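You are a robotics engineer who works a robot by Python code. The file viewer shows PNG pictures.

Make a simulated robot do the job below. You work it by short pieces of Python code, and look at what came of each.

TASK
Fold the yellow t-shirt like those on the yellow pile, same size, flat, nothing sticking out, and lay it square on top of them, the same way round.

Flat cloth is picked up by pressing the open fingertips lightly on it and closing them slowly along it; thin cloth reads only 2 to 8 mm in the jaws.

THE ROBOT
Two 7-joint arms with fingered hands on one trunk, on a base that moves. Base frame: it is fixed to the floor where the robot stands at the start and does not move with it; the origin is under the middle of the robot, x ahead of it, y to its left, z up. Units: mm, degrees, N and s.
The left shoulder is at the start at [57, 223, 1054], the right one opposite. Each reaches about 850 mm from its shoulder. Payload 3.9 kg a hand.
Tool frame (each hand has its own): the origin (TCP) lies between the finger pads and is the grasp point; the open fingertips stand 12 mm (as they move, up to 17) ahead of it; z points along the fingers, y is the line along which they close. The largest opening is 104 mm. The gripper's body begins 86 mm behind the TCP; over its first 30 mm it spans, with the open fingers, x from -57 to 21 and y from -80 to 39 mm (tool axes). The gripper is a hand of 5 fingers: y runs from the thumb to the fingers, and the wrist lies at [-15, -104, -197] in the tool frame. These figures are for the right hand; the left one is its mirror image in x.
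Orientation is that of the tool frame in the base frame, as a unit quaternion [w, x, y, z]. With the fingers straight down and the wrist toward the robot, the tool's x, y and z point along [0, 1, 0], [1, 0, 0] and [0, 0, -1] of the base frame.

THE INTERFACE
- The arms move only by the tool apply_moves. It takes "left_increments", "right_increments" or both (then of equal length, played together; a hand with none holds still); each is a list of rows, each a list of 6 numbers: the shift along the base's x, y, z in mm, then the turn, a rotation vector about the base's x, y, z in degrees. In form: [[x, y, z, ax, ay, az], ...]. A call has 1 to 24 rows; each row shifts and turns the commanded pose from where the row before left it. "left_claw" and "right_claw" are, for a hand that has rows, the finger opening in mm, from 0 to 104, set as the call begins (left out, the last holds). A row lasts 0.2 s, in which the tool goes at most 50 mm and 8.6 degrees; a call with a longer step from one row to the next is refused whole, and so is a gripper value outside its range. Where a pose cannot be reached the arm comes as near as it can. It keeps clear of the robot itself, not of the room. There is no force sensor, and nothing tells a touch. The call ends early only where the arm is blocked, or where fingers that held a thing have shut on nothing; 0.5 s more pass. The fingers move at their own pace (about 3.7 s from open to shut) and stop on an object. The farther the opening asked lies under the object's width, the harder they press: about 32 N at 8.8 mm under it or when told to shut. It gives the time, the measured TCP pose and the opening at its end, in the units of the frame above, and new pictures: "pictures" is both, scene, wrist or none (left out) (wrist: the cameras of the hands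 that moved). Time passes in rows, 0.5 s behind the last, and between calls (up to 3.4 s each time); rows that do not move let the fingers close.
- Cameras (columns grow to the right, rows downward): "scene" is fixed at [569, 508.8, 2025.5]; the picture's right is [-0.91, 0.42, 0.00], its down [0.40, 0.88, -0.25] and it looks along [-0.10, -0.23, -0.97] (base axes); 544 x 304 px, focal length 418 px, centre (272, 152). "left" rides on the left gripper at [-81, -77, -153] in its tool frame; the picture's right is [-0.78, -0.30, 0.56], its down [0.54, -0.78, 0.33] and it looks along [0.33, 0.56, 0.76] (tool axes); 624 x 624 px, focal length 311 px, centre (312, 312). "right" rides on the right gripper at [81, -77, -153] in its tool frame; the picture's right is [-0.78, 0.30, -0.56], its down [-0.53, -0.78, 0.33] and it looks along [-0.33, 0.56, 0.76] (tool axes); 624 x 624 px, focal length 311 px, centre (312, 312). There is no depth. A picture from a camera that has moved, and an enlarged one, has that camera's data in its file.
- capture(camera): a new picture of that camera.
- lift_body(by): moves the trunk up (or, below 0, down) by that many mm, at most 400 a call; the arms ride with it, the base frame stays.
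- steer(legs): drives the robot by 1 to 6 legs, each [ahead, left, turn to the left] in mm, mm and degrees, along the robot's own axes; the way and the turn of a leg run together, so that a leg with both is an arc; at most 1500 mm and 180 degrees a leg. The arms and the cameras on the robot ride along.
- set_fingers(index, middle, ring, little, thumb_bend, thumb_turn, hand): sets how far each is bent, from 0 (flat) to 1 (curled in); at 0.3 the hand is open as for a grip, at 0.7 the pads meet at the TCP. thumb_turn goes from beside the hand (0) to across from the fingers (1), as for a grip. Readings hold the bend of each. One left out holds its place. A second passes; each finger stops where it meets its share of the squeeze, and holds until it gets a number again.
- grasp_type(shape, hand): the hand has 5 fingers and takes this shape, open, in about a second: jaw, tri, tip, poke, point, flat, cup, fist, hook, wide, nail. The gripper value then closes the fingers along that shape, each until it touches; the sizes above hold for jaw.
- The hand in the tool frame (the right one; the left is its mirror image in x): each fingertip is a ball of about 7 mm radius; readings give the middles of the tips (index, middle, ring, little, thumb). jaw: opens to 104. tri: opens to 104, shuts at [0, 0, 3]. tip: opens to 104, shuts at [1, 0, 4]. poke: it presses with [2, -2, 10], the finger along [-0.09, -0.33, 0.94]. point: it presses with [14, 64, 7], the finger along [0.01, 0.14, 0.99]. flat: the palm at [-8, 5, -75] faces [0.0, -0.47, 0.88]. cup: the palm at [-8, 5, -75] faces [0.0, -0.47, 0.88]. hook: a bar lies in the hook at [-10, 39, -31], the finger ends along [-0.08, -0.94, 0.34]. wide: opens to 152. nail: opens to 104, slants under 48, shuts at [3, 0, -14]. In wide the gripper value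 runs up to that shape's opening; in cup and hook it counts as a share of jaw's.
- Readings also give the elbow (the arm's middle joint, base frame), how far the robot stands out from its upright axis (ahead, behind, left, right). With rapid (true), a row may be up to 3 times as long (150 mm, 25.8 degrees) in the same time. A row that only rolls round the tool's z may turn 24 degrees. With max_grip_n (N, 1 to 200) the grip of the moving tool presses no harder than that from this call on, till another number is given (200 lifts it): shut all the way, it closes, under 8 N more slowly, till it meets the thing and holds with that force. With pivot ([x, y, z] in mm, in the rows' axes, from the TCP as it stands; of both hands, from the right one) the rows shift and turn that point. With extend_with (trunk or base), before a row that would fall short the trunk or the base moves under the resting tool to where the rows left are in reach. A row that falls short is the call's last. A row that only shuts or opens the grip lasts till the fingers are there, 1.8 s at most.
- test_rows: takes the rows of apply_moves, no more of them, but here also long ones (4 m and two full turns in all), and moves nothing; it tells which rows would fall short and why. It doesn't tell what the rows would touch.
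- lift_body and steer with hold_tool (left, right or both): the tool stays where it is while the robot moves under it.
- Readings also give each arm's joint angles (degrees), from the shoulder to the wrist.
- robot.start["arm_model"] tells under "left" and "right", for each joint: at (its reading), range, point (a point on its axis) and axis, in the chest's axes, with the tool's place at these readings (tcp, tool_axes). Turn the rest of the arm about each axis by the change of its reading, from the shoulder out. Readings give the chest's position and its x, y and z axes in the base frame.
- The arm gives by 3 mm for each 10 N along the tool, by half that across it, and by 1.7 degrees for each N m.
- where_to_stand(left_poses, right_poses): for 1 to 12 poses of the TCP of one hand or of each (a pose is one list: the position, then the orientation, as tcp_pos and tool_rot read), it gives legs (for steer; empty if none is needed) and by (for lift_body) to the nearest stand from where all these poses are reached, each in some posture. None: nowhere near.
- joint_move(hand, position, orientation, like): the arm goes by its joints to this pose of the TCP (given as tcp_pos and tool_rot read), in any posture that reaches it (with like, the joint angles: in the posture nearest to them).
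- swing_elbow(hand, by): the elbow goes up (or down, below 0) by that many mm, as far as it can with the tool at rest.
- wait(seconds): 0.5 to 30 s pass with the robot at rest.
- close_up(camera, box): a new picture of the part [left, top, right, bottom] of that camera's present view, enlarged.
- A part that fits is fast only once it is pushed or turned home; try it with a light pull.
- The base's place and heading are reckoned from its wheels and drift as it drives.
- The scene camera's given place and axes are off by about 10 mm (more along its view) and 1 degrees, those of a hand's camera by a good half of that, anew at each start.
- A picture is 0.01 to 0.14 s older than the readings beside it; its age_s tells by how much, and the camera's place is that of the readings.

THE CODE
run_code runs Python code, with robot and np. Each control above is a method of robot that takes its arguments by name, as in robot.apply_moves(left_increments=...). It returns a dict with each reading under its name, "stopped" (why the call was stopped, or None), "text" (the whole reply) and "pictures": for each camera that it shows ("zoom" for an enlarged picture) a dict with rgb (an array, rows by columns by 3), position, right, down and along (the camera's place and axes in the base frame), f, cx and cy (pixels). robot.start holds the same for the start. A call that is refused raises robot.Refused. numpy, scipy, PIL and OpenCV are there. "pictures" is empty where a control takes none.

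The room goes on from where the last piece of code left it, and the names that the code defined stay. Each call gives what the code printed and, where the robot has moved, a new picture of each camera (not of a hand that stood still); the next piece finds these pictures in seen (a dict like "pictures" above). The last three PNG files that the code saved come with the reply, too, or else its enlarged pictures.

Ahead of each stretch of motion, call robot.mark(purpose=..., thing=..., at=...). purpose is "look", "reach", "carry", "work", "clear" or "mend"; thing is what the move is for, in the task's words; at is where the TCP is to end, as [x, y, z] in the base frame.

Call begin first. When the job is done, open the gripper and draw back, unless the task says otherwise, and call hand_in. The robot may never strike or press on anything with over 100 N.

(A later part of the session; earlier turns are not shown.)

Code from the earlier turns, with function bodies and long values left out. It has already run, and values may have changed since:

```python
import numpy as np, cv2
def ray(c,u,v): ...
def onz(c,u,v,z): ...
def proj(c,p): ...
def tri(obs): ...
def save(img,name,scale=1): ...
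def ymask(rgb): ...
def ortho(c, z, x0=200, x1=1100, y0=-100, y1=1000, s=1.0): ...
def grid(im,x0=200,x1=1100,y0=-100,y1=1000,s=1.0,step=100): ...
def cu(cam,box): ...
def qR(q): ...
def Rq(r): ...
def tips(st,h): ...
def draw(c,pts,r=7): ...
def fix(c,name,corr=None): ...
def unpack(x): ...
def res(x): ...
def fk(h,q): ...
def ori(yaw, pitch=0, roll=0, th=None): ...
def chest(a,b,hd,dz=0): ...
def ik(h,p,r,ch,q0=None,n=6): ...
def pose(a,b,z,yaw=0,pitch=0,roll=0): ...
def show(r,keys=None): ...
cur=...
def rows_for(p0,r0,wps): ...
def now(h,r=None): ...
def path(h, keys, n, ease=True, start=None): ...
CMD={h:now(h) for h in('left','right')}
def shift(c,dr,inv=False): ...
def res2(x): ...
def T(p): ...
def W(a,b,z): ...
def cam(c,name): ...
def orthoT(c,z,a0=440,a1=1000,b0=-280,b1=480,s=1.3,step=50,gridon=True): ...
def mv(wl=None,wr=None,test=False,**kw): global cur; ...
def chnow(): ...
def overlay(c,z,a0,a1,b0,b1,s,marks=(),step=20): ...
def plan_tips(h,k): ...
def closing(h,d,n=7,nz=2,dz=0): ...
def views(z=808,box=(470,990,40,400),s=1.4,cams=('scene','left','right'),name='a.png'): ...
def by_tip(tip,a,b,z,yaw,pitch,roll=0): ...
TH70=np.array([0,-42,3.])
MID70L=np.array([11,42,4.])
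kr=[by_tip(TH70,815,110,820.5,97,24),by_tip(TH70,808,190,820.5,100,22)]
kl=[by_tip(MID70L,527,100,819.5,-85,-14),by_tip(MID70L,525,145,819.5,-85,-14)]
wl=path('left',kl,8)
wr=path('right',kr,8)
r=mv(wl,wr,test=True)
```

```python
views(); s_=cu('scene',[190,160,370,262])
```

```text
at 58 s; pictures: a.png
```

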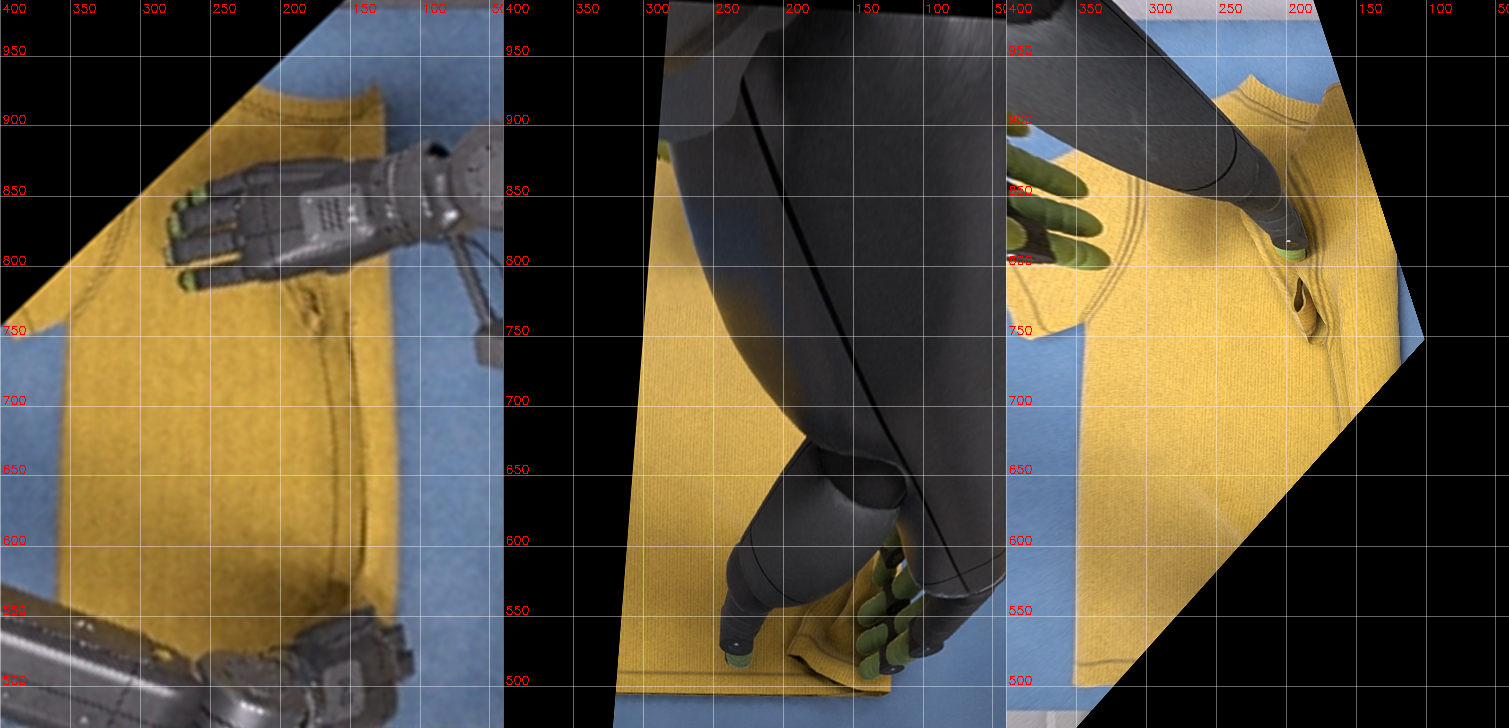

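```python
s1_=cu('scene',[200,170,320,238]); s2_=cu('right',[0,260,364,624]); s3_=cu('left',[30,330,330,624])
```

```text
at 58 s; pictures: 109_zoom.png, 110_zoom.png, 111_zoom.png
```

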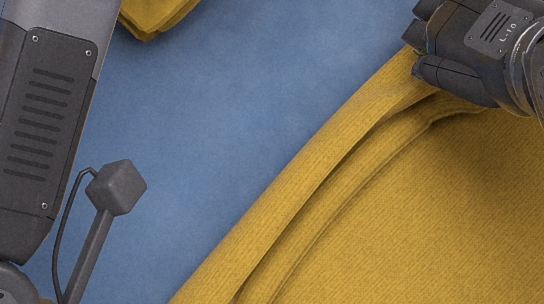

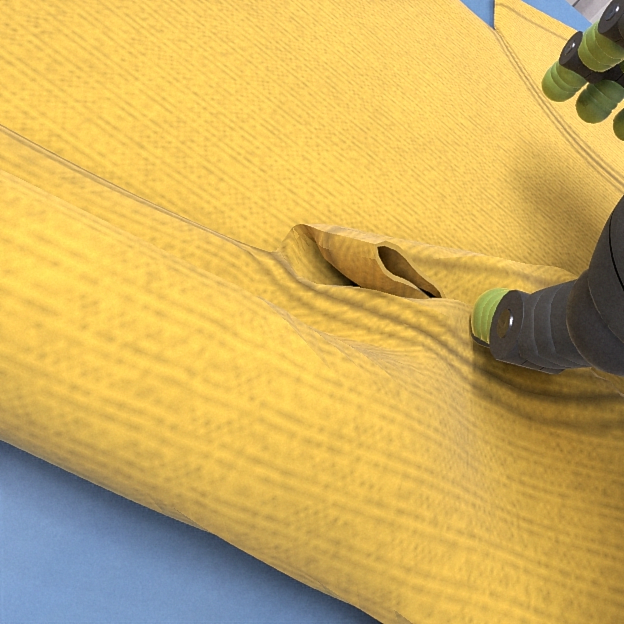

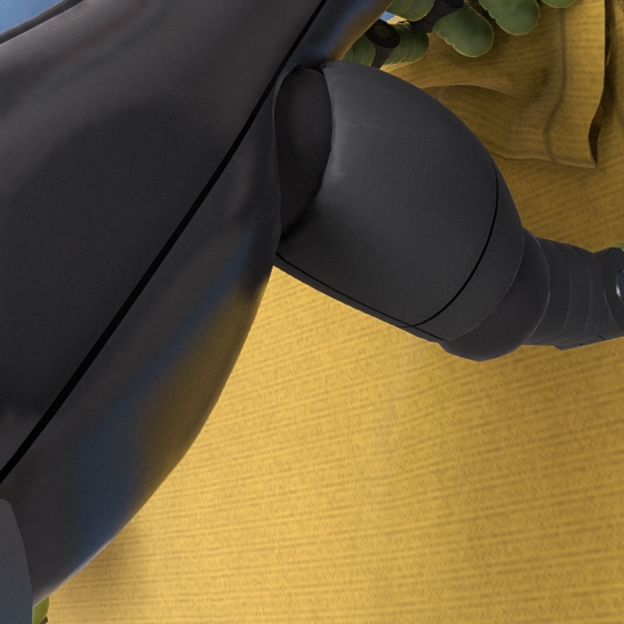

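```python
kr=[by_tip(TH70,814,122,820,98,24)]
kl=[by_tip(MID70L,525,110,818.5,-85,-14)]
wl=path('left',kl,8); wr=path('right',kr,8)
robot.mark(purpose='mend',thing='yellow t-shirt, right fold line',at=list(W(*kr[-1][:3])))
mv(wl,wr,pictures='both'); PIC=dict(cur['pictures']); views()
save(cu('left',[200,220,420,440])['rgb'],'b.png'); save(cu('right',[120,290,420,590])['rgb'],'c.png')
```

```text
t 60.5 stopped None
left T [509.9 147.7 834.1] err [-0.7 -1.   1.6] rot [-0.1  0.  -0. ] gap 70.2 q [  74.   15. -113.  121.   48.  -56.   34.] elbow [ 617.  478. 1133.]
   tips [[-5.9, 41.7, 4.2], [10.7, 41.5, 4.7], [28.2, 42.4, 0.2], [42.4, 43.8, -12.9], [0.0, -43.2, 2.4]] bend [0.43, 0.43, 0.43, 0.43, 0.43, 0.99]
right T [807.6 158.8 839.2] err [-1.3  0.  -0.6] rot [-0.1  0.2 -0.1] gap 69.4 q [ 50.  15. -48.  47. 105. -75. -91.] elbow [ 563. -104. 1036.]
   tips [[6.5, 41.4, 4.2], [-11.8, 41.9, 4.0], [-27.5, 41.4, 1.4], [-41.6, 44.3, -13.1], [-0.4, -43.3, 3.5]] bend [0.43, 0.43, 0.43, 0.44, 0.43, 0.99]
at 60 s; pictures: scene, right, left, a.png, b.png, c.png
```

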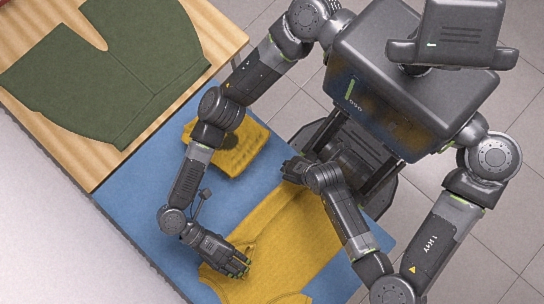

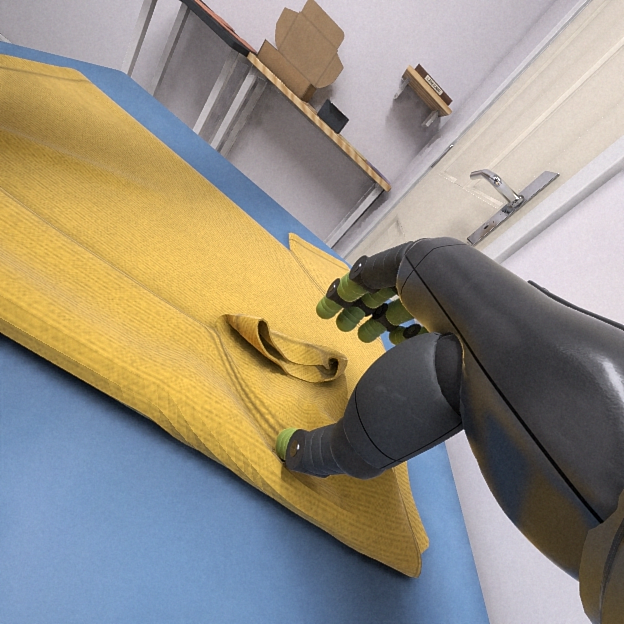

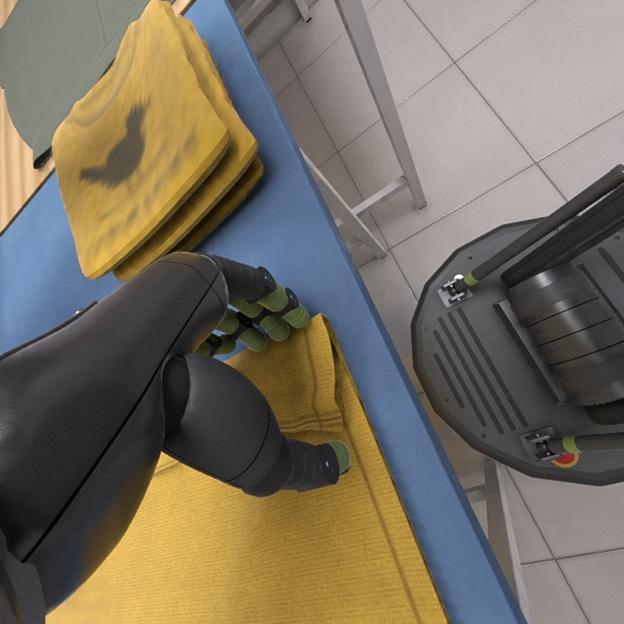

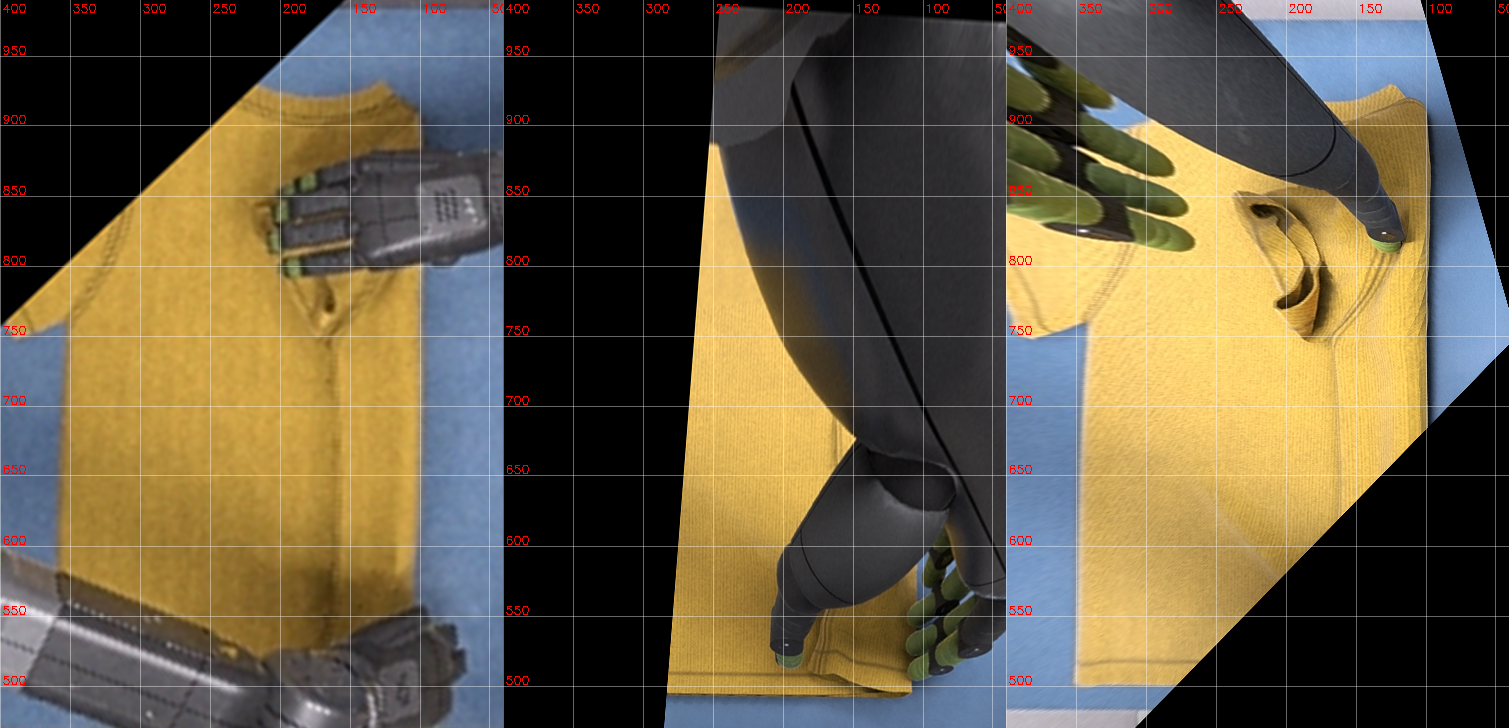

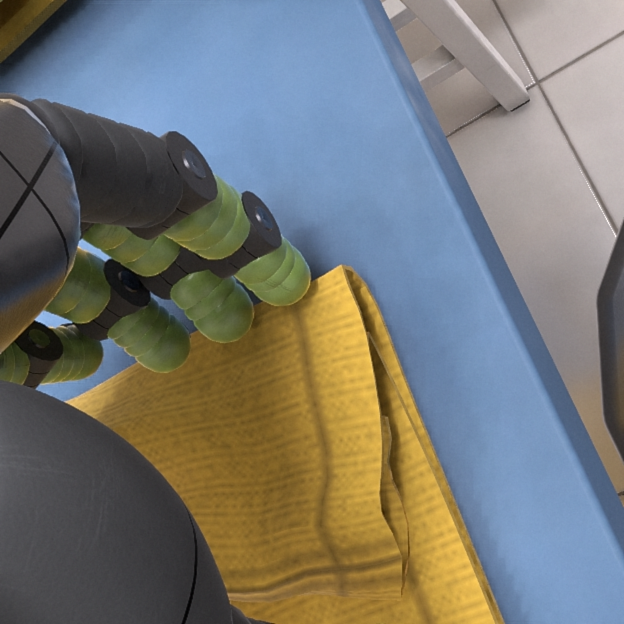

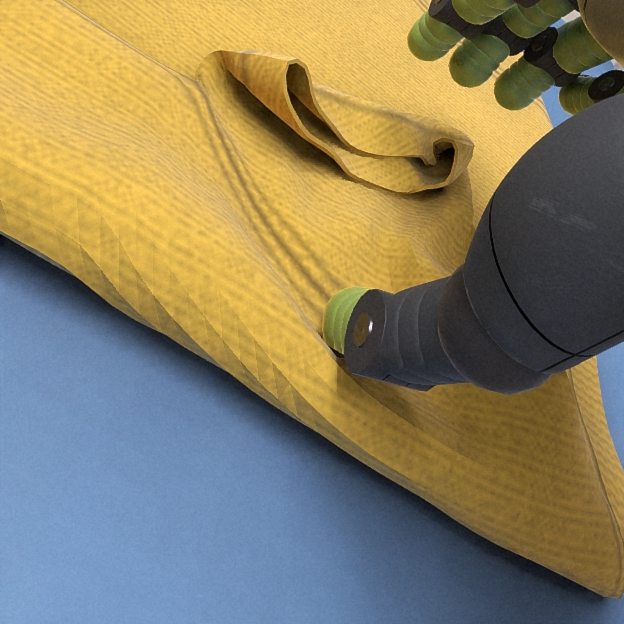

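```python
kr=[by_tip(TH70,816,100,820,97,24)]
kl=[by_tip(MID70L,524,102,816.5,-85,-14)]
wl=path('left',kl,4); wr=path('right',kr,4)
robot.mark(purpose='mend',thing='yellow t-shirt, right fold line',at=list(W(*kr[-1][:3])))
mv(wl,wr,pictures='both'); R_prev=PIC['right']; PIC=dict(cur['pictures']); views()
c5_=cu('right',[120,290,420,590]); save(c5_['rgb'],'c.png'); c6_=cu('scene',[210,215,300,266]); save(c6_['rgb'],'b.png',1.5)
```

```text
t 62.1 stopped None
left T [508.7 139.7 832.1] err [-0.9 -1.   1.6] rot [ 0.1 -0.1 -0. ] gap 70.2 q [  73.   14. -113.  120.   48.  -57.   34.] elbow [ 617.  469. 1130.]
   tips [[-5.9, 41.7, 4.2], [10.7, 41.5, 4.7], [28.2, 42.4, 0.2], [42.4, 43.8, -12.9], [0.0, -43.2, 2.4]] bend [0.43, 0.43, 0.43, 0.43, 0.43, 0.99]
right T [810.3 136.9 839.6] err [-1.2 -0.  -0.2] rot [-0.1  0.3 -0.1] gap 69.4 q [ 50.  18. -49.  47. 108. -75. -92.] elbow [ 561. -119. 1039.]
   tips [[6.5, 41.4, 4.2], [-11.8, 41.9, 4.0], [-27.5, 41.4, 1.4], [-41.6, 44.3, -13.1], [-0.4, -43.3, 3.5]] bend [0.43, 0.43, 0.43, 0.44, 0.43, 0.99]
at 62 s; pictures: scene, right, left, a.png, c.png, b.png
```

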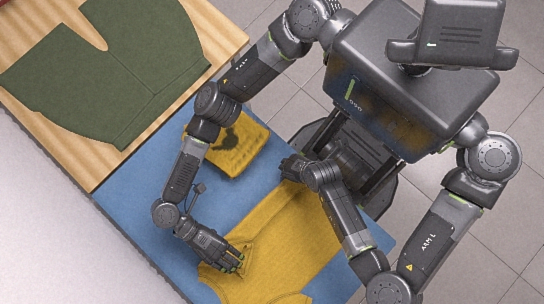

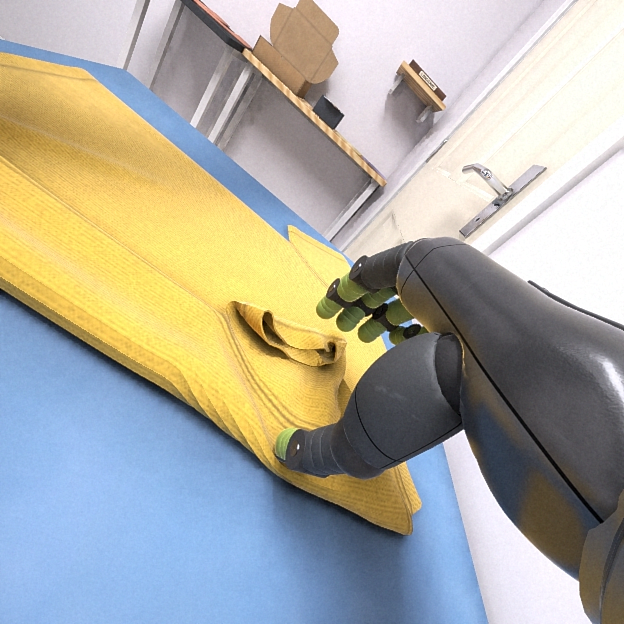

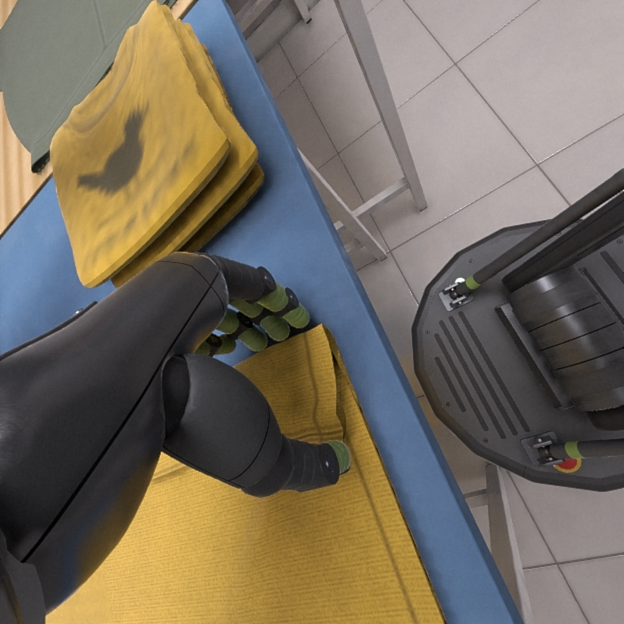

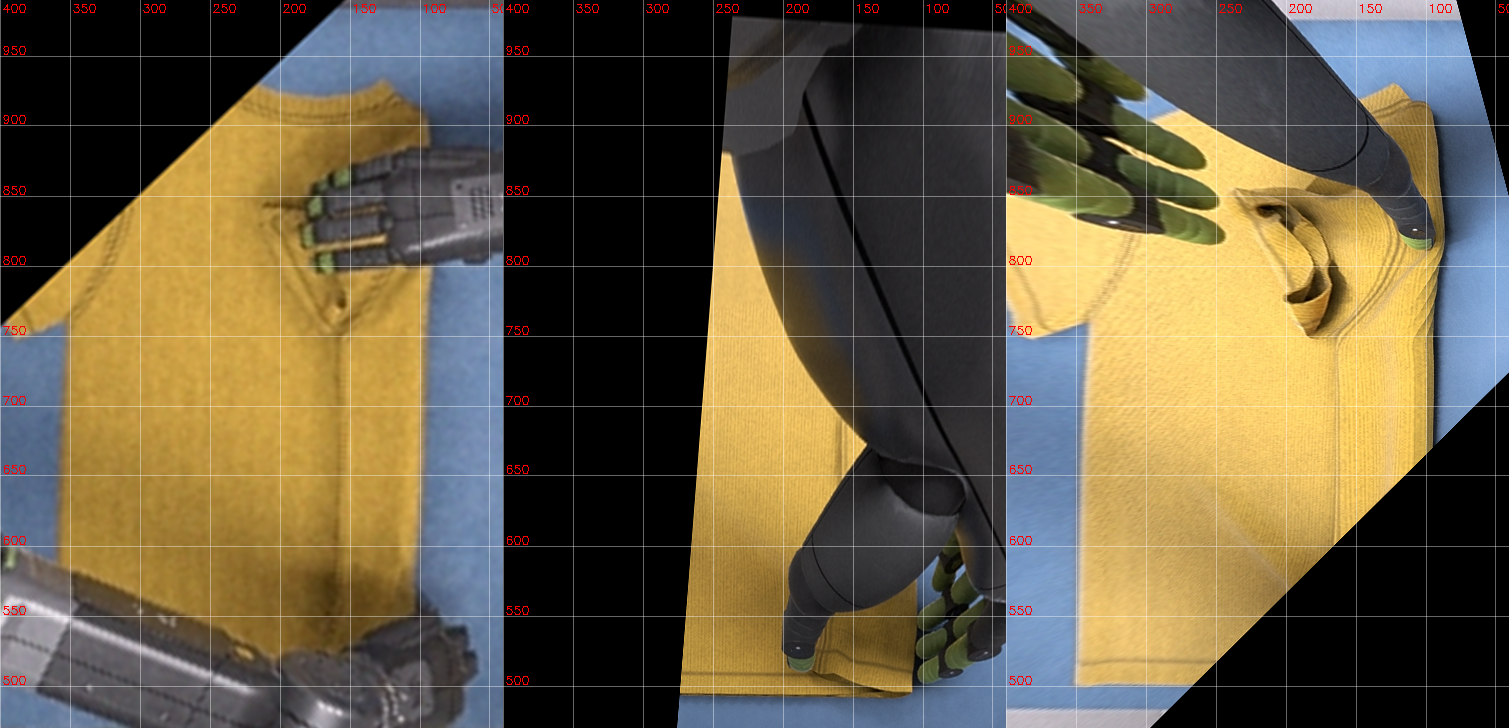

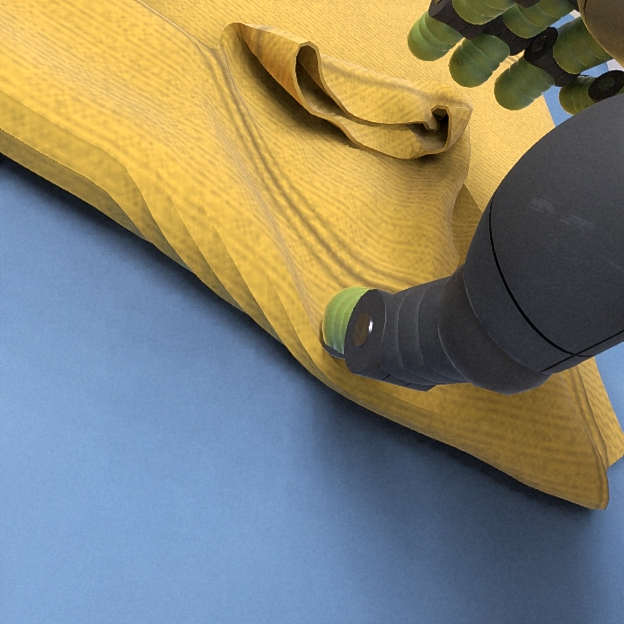

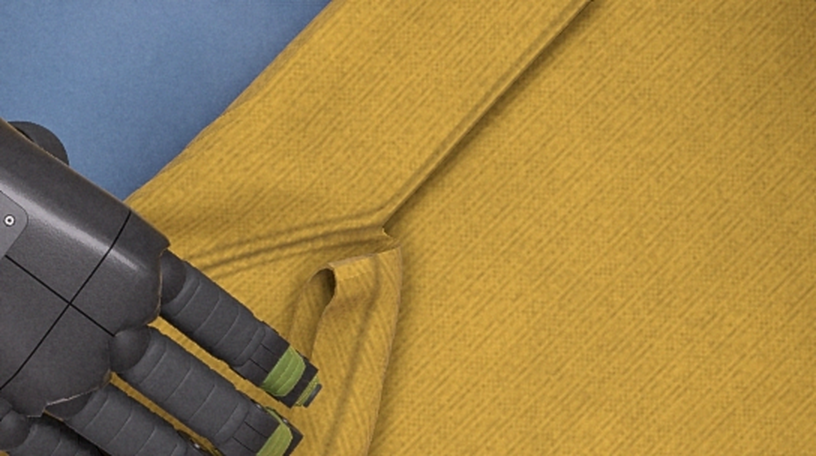

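```python
cR,cS=cam(c5_,'right'),cam(c6_,'scene')
for n,o in {'inner corner':[(cR,307,43),(cS,328/1.5,266/1.5)],'pit':[(cR,219,52),(cS,385/1.5,231/1.5)],'bend':[(cR,235,22),(cS,398/1.5,251/1.5)]}.items():
    p,e=tri(o); print(n,np.round(T(p),1),e)
for z in (820,825,830,835):
    print(z,[np.round(T(onz(cR,u,v,z))[:2]).tolist() for u,v in [(307,43),(300,105),(355,146),(410,159),(448,150),(471,110),(365,123),(420,125)]])
```

```text
inner corner [768.2 155.9 837.6] [array([-0.4, -0.3]), array([-0.3,  0.2])]
pit [749.5 159.6 813. ] [array([-2.3, -1.6]), array([-1.2,  1.3])]
bend [749.4 167.5 820.1] [array([2. , 1.4]), array([ 1.1, -1.2])]
820 [[772.0, 182.0], [779.0, 153.0], [800.0, 152.0], [821.0, 163.0], [836.0, 181.0], [845.0, 214.0], [801.0, 165.0], [822.0, 183.0]]
825 [[771.0, 175.0], [778.0, 146.0], [798.0, 146.0], [818.0, 156.0], [832.0, 173.0], [841.0, 205.0], [799.0, 158.0], [819.0, 176.0]]
830 [[770.0, 167.0], [776.0, 140.0], [796.0, 139.0], [815.0, 150.0], [829.0, 166.0], [837.0, 197.0], [797.0, 151.0], [816.0, 168.0]]
835 [[769.0, 160.0], [775.0, 134.0], [794.0, 133.0], [812.0, 143.0], [825.0, 159.0], [833.0, 188.0], [795.0, 144.0], [813.0, 161.0]]
at 62 s; pictures: none, as the robot has not moved
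```

```python
kr=[by_tip(TH70,815,103,833,97,24),by_tip(TH70,809,125,831,100,24),by_tip(TH70,793,175,831,103,24),by_tip(TH70,775,240,829,105,24)]
kl=[(512,145,870,-85,-10,0),(590,280,930,-78,0,0),(680,400,930,-70,0,0)]
wl=path('left',kl,16); wr=path('right',kr,16)
r=mv(wl,wr,test=True)
robot.mark(purpose='work',thing='yellow t-shirt, smooth the right sleeve',at=list(W(*kr[-1][:3])))
if 'short' not in r['text']:
    mv(wl,wr,left_claw=28,pictures='both'); PIC=dict(cur['pictures']); views(box=(470,990,40,470),s=1.2)
    save(cu('right',[40,300,364,624])['rgb'],'c.png')
```

```text
every row is in reach
t 66.6 stopped None
left T [679.6 399.4 932. ] err [-0.4 -0.6  2. ] rot [ 0.  -0.1 -0.2] gap 28.1 q [  93.   67. -113.  115.  101.  -37.  -33.] elbow [ 458.  706. 1233.]
   tips [[-6.0, 21.0, 4.8], [11.4, 20.9, 3.9], [27.7, 21.0, 0.0], [42.0, 24.7, -12.8], [-0.1, -22.1, 2.8]] bend [0.59, 0.6, 0.59, 0.59, 0.58, 1.0]
right T [764.7 276.4 848.4] err [-0.7  0.5 -0.4] rot [-0.1  0.1 -0.1] gap 69.4 q [ 50.   5. -53.  51. 101. -71. -85.] elbow [ 567.  -48. 1030.]
   tips [[6.5, 41.4, 4.2], [-11.8, 41.9, 4.0], [-27.5, 41.4, 1.4], [-41.6, 44.3, -13.1], [-0.4, -43.3, 3.5]] bend [0.43, 0.43, 0.43, 0.44, 0.43, 0.99]
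at 67 s; pictures: scene, right, left, a.png, c.png
```

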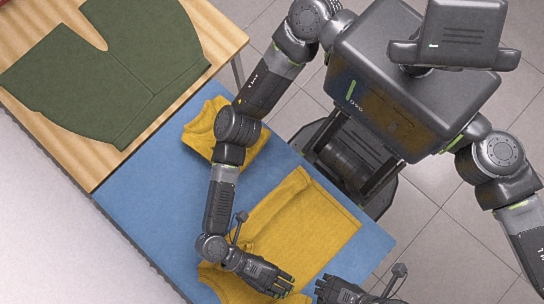

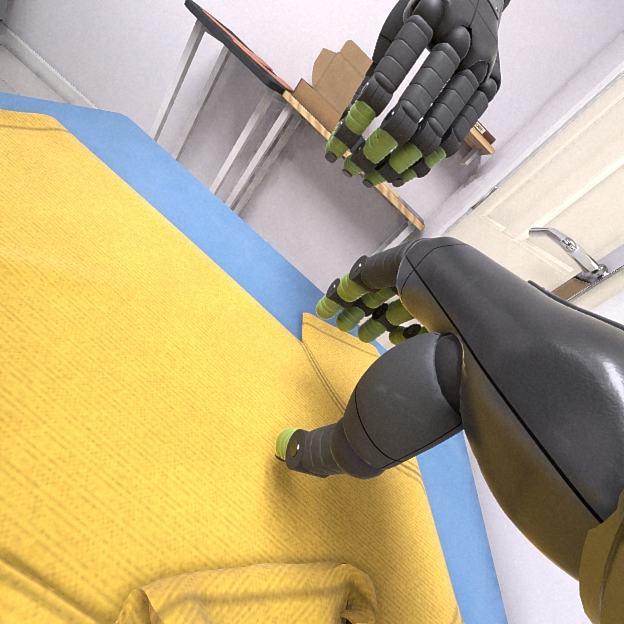

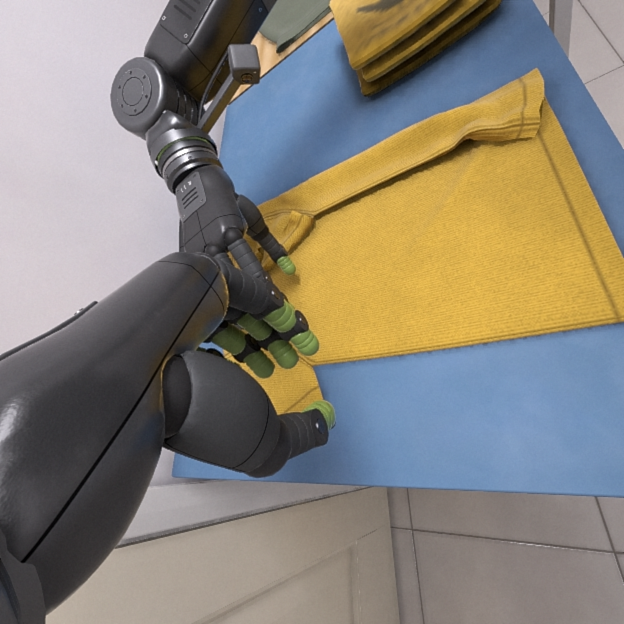

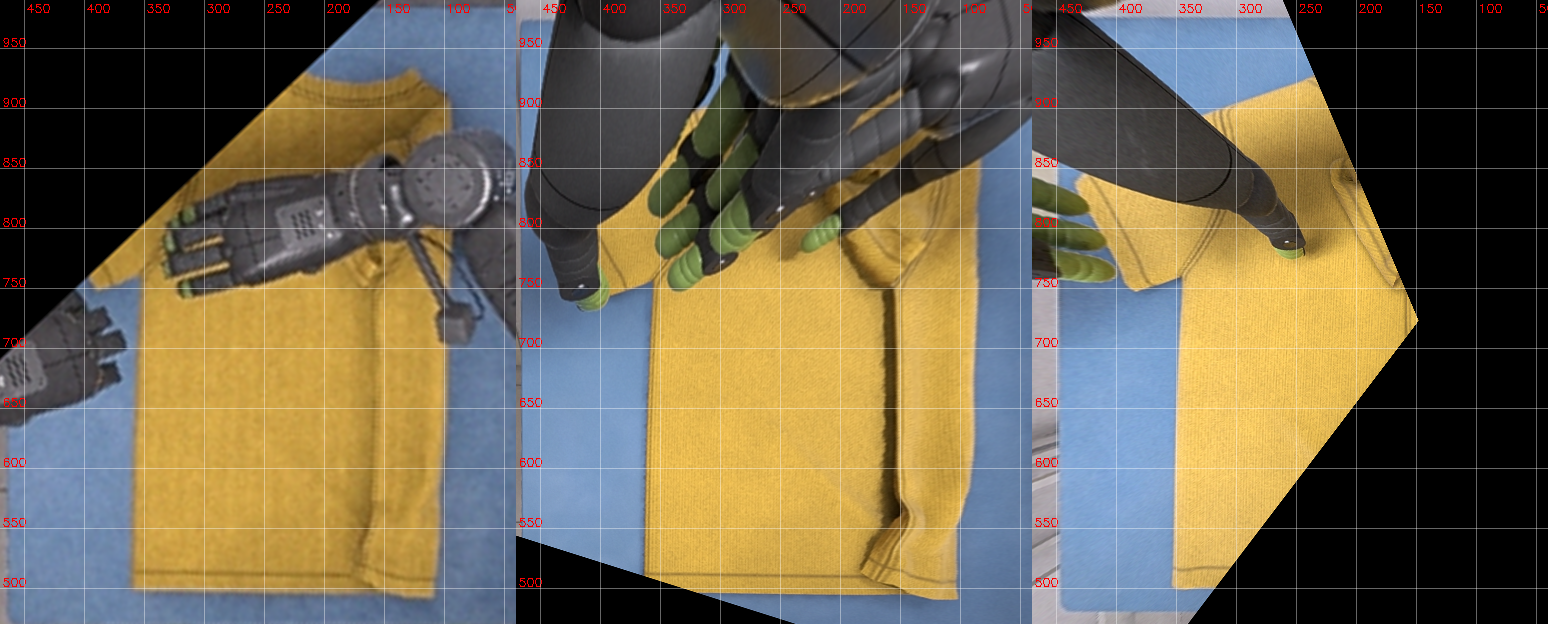

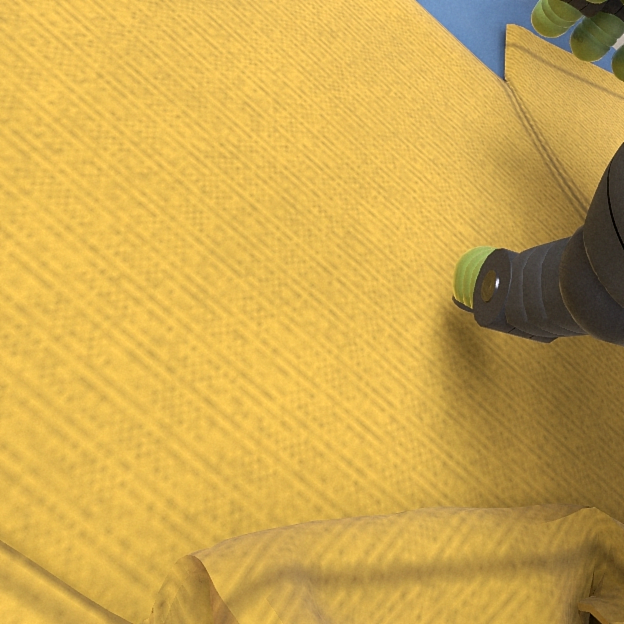

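```python
d1_=cu('left',[225,180,329,284]); d2_=cu('left',[420,50,560,190]); d3_=cu('scene',[215,215,305,266])
```

```text
at 67 s; pictures: 124_zoom.png, 125_zoom.png, 126_zoom.png
```

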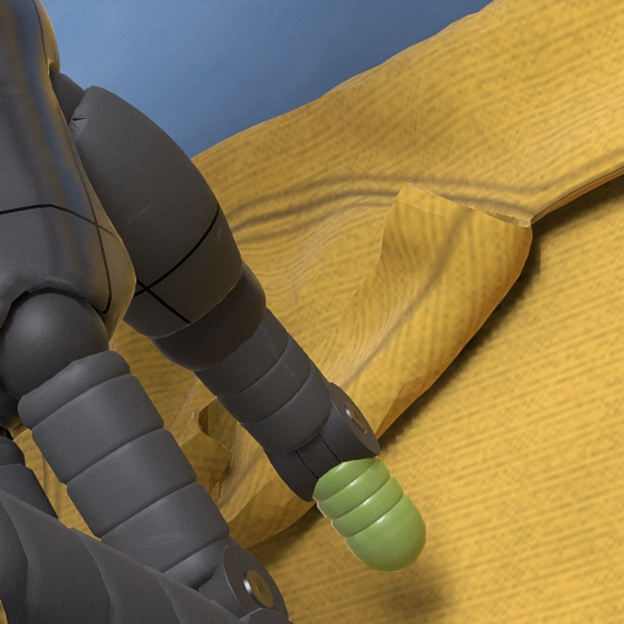

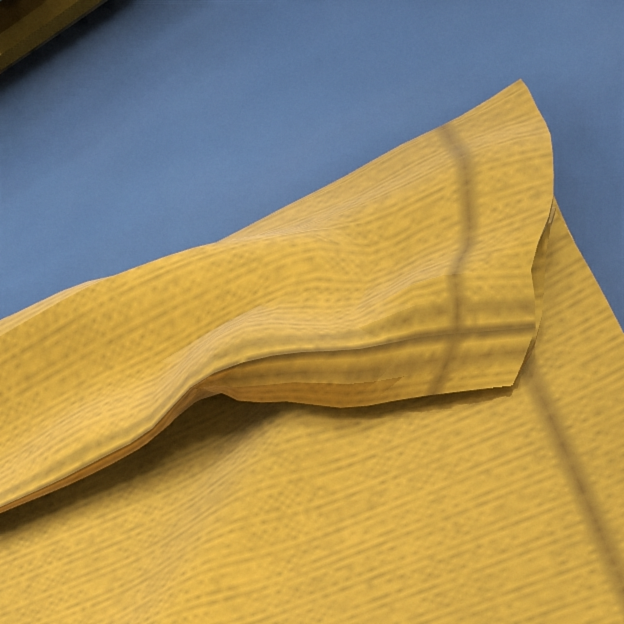

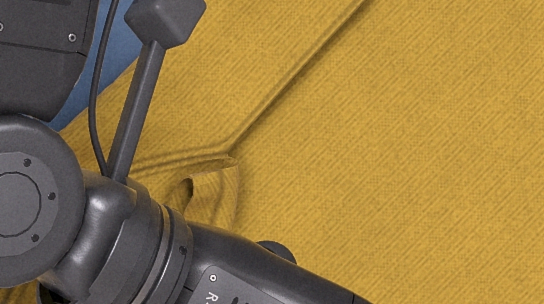

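```python
kr=[(740,250,890,95,18,0),(630,220,900,50,6,0),(545,270,890,5,0,0)]
kl=[(740,410,932,-66,0,0),(800,320,925,-60,-4,0),(790,200,895,-58,-10,0)]
wl=path('left',kl,22); wr=path('right',kr,22)
r=mv(wl,wr,test=True)
robot.mark(purpose='mend',thing='yellow t-shirt, right cuff',at=list(W(*kl[-1][:3])))
if 'short' not in r['text']:
    mv(wl,wr,left_claw=70,right_claw=28,pictures='both'); PIC=dict(cur['pictures']); views(box=(470,990,40,470),s=1.2)
```

```text
every row is in reach
t 71.7 stopped None
left T [788.8 198.9 897. ] err [-1.2 -1.1  2. ] rot [-0.1  0.  -0.2] gap 71.0 q [  93.   19. -118.   85.   91.  -37.    9.] elbow [ 628.  501. 1242.]
   tips [[-5.3, 42.0, 4.1], [10.6, 42.5, 4.2], [27.3, 42.2, 0.4], [43.4, 46.1, -13.4], [0.0, -42.7, 3.4]] bend [0.43, 0.43, 0.43, 0.43, 0.43, 0.99]
right T [544.1 270.2 890.4] err [-0.9  0.2  0.4] rot [-0.1 -0.1  0.2] gap 30.4 q [  19.   -1.  -75.  122.  -19. -114.   61.] elbow [419.  -9. 926.]
   tips [[6.2, 20.4, 3.7], [-11.5, 21.1, 4.8], [-27.0, 22.5, 0.8], [-41.8, 23.9, -11.8], [0.1, -22.3, 3.9]] bend [0.59, 0.59, 0.59, 0.59, 0.58, 1.0]
at 72 s; pictures: scene, right, left, a.png
```

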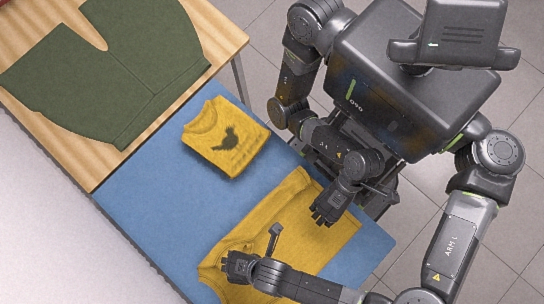

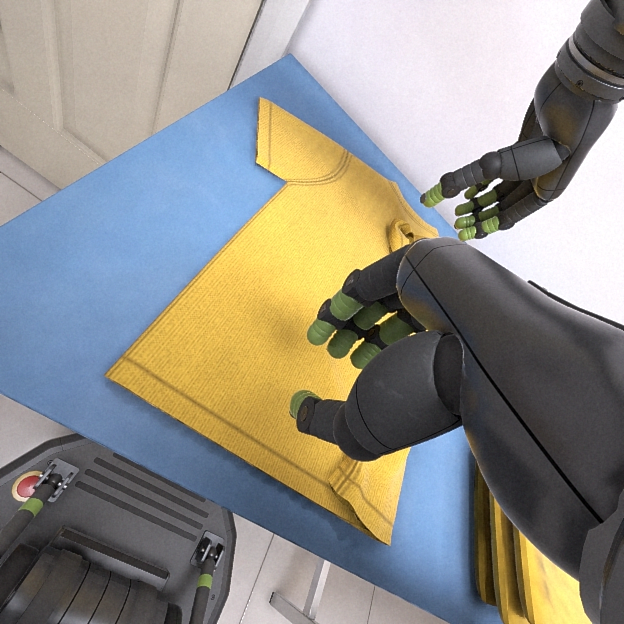

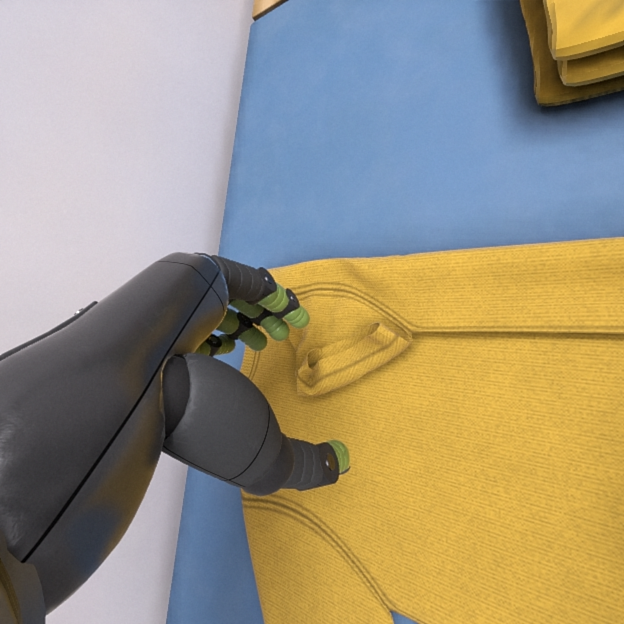

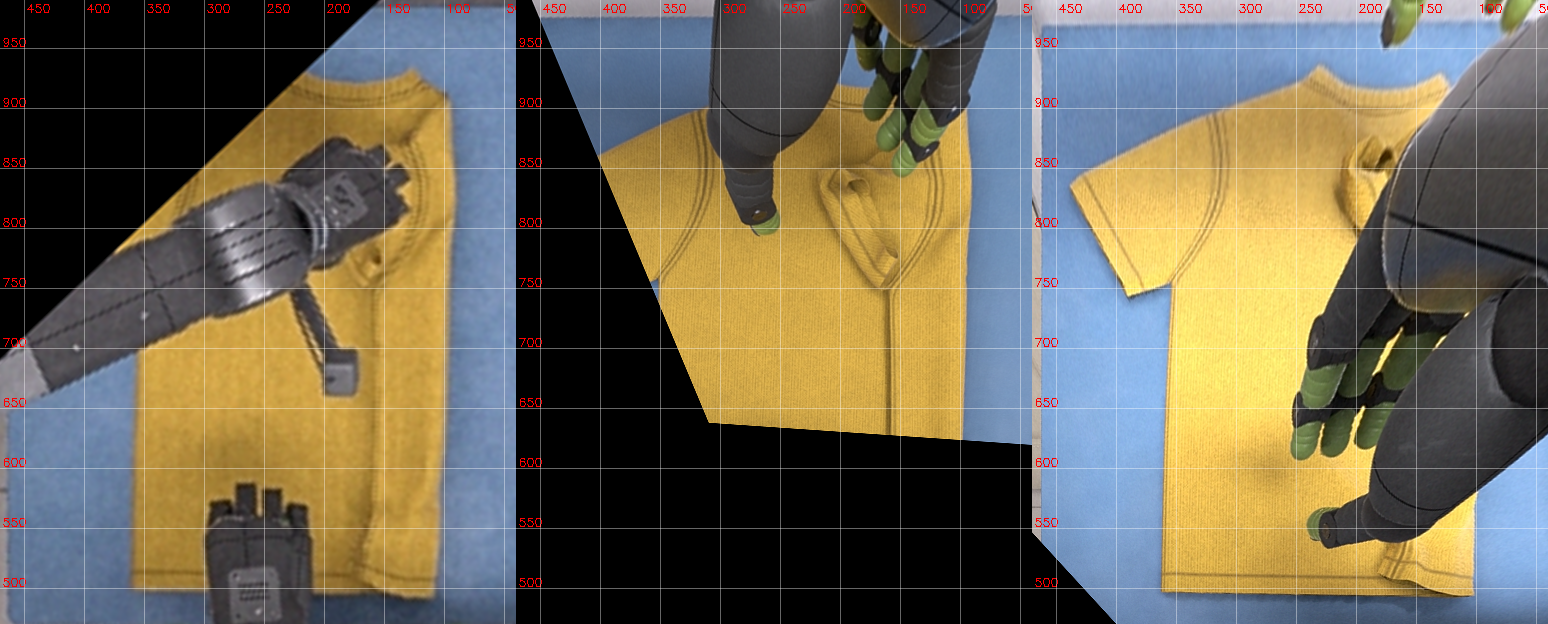

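```python
e1_=cu('left',[280,270,430,420])
from scipy.ndimage import gaussian_filter, uniform_filter
def sweep(cs,box,zs,s=2.0,win=21):
    sc=[]
    for z in zs:
        ims=[]
        for c in cs:
            g=orthoT(c,z,*box,s,gridon=False).astype(np.float32).mean(2); g=gaussian_filter(g,.8)-gaussian_filter(g,4); ims.append(g)
        a,b=ims[:2]
        sc.append(uniform_filter(a*b,win)/np.sqrt(np.maximum(uniform_filter(a*a,win)*uniform_filter(b*b,win),1e-6)))
    sc=np.array(sc); return np.array(zs)[sc.argmax(0)],sc.max(0)
box=(730,850,90,230)
Hh,Q=sweep([cam(e1_,'left'),cam(d1_,'left')],box,np.arange(800,846,1.),3.0,31)
print('    b',list(range(220,90,-10)))
for a in range(840,730,-10):
    print(a,' '.join(('%4d'%Hh[int((850-a)*3),int((230-b)*3)] if Q[int((850-a)*3),int((230-b)*3)]>.5 else '   .') for b in range(220,90,-10)))
print(T(tri([(cam(e1_,'left'),410,222),(cam(d1_,'left'),404,184)])[0]))
```

```text
b [220, 210, 200, 190, 180, 170, 160, 150, 140, 130, 120, 110, 100]
840    .    .    .    .    .    .    .    .    .    .    .    .    .
830    .    .    .  826    .    .    .    .    .    .  813  804  825
820  805    .    .    .    .    .    .    .    .  810  810  827  825
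810  805    .    .    .    .    .    .  812    .  810  810  827  824
800    .    .    .    .    .    .    .    .  813  811  810    .  823
790    .    .    .    .    .    .    .    .    .  810  810  828  824
780    .  805  805    .  819    .    .    .  816  810    .  828    .
770  805  805  805  808  821    .    .    .  811    .  830  829    .
760  805  805  805  805    .    .    .  812  812    .  830  845    .
750    .  805  805  805  805    .  813  813    .    .    .  838    .
740    .  824    .    .    .    .    .    .    .    .  824  831    .
[767.44126828 156.2054671  832.70275925]
at 72 s; pictures: 130_zoom.png
```

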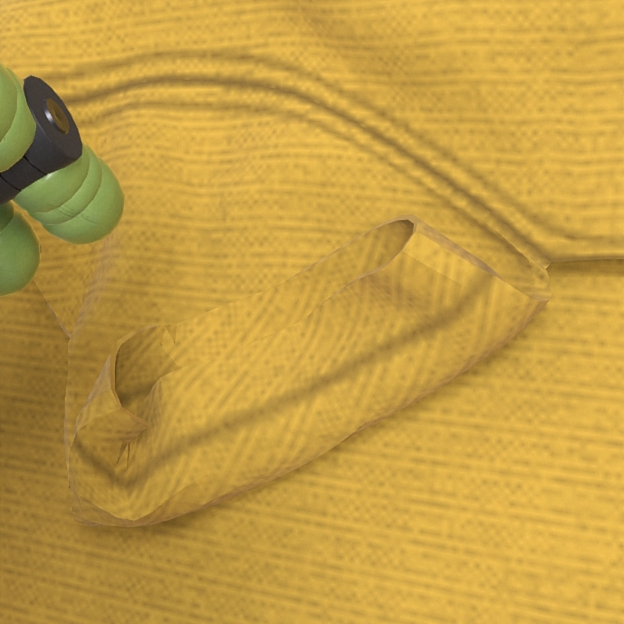

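```python
CMD['left']=(CMD['left'][0]+W(-.8,-.9,1.7)-W(0,0,0),CMD['left'][1])
def rk(a,b,z): return by_tip(MID70L,a,b,z,-60,-16,6)
kl=[rk(812,141,845),rk(811,143,822)]
wl=path('left',kl,7)
st_=wl[-1]
wl+=path('left',[rk(798,165,821.5),rk(778,200,820),rk(762,228,819.5)],10,start=st_)
r=mv(wl,None,test=True)
robot.mark(purpose='mend',thing='yellow t-shirt, right cuff',at=list(wl[-1][0]))
if 'short' not in r['text']:
    mv(wl,None,pictures='both'); PIC.update(cur['pictures']); PIC['right']=robot.capture(camera='right')['pictures']['right']; views(box=(470,990,40,470),s=1.2)
    save(cu('left',[220,200,440,420])['rgb'],'b.png'); save(cu('right',[330,140,470,280])['rgb'],'c.png')
```

```text
every row is in reach
t 75.6 stopped None
left T [732.4 256.  836.5] err [-1.  -0.5  0.5] rot [-0.2 -0.  -0.3] gap 71.0 q [  88.   26. -121.   90.   93.  -37.    4.] elbow [ 614.  539. 1213.]
   tips [[-5.3, 42.0, 4.1], [10.6, 42.5, 4.2], [27.3, 42.2, 0.4], [43.4, 46.1, -13.4], [0.0, -42.7, 3.4]] bend [0.43, 0.43, 0.43, 0.43, 0.43, 0.99]
at 76 s; pictures: scene, left, a.png, b.png, c.png
```

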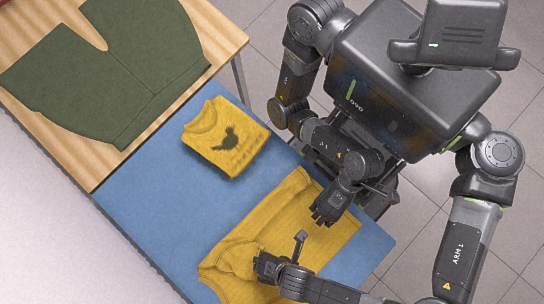

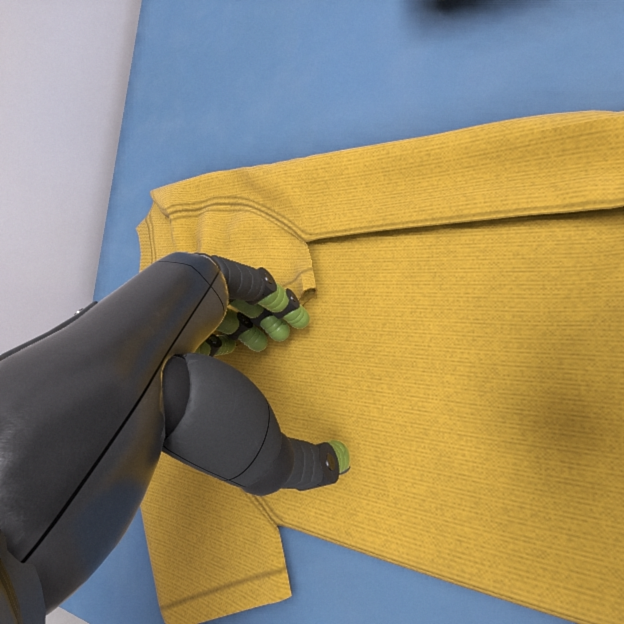

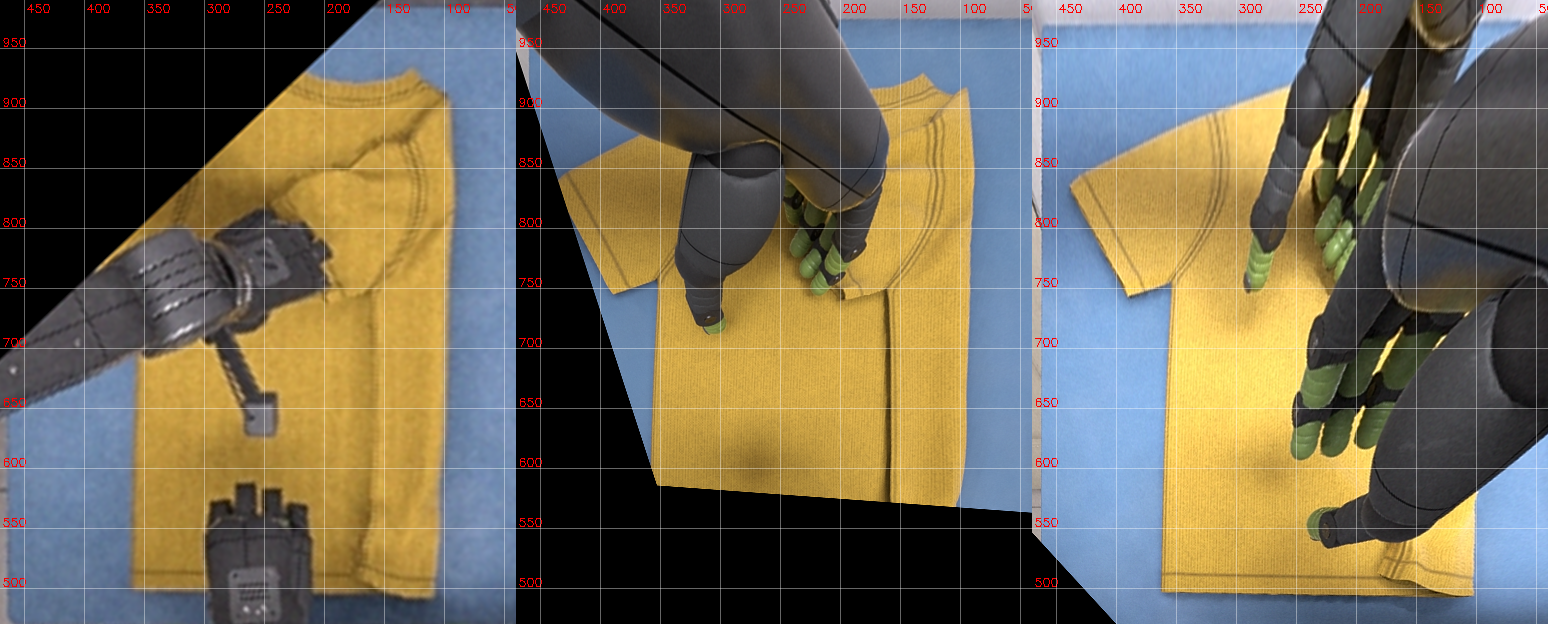

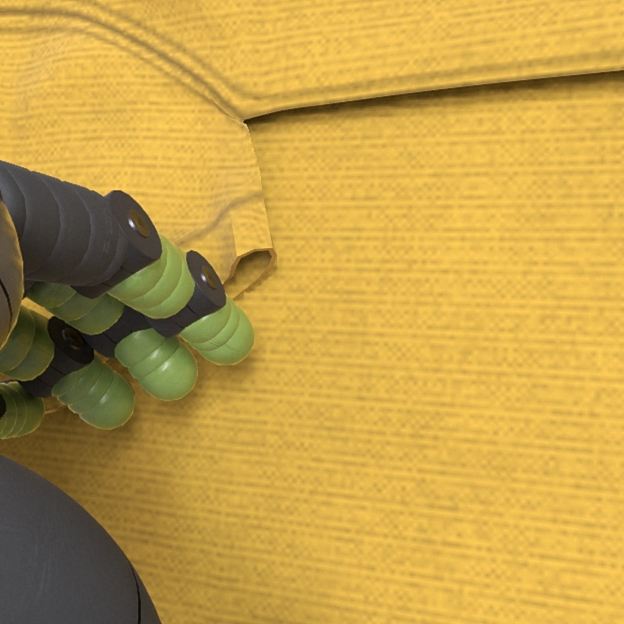

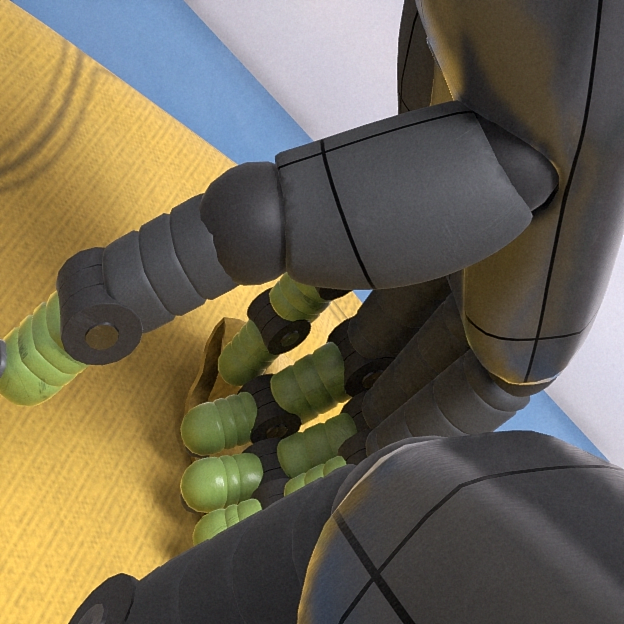

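```python
kl=[rk(764,262,821),(775,350,865,-61,-8,2),(836,405,850,-63,1,0)]
kr=[(540,310,880,2,0,0),(533,346,850,0,1,0)]
wl=path('left',kl,14); wr=path('right',kr,14)
r=mv(wl,wr,test=True)
robot.mark(purpose='reach',thing='yellow t-shirt, left sleeve and hem corner',at=list(wl[-1][0]))
if 'short' not in r['text']:
    mv(wl,wr,left_claw=30,right_claw=30,pictures='both'); PIC.update(cur['pictures']); views(box=(470,990,40,470),s=1.2)
    gL=(838,405,813,-63,1,0); gR=(532,346,813,0,1,0)
    save(np.hstack([overlay(cam(PIC['left'],'left'),805,730,910,290,470,3.4,plan_tips('left',gL)),overlay(cam(PIC['right'],'right'),805,460,640,240,420,3.4,plan_tips('right',gR))]),'b.png')
```

```text
every row is in reach
t 79.4 stopped None
left T [835.9 405.6 849.5] err [-0.1  0.6 -0.5] rot [-0.3 -0.2 -0.1] gap 29.6 q [  76.   45. -101.   72.  120.  -38.  -55.] elbow [ 550.  628. 1168.]
   tips [[-6.7, 21.8, 4.2], [11.4, 22.0, 3.6], [28.6, 21.8, 0.1], [42.2, 25.5, -12.2], [0.1, -22.8, 2.2]] bend [0.58, 0.59, 0.59, 0.58, 0.58, 1.0]
right T [532.1 346.4 850.1] err [-0.9  0.4  0.1] rot [-0.2  0.1  0.1] gap 32.0 q [  31.  -10.  -90.  103.   -8. -113.   86.] elbow [474.  43. 960.]
   tips [[6.2, 21.3, 3.9], [-11.4, 22.5, 4.0], [-28.4, 22.9, 1.4], [-43.2, 25.4, -11.6], [0.1, -23.3, 2.9]] bend [0.59, 0.58, 0.58, 0.59, 0.57, 1.0]
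at 79 s; pictures: scene, right, left, a.png, b.png
```

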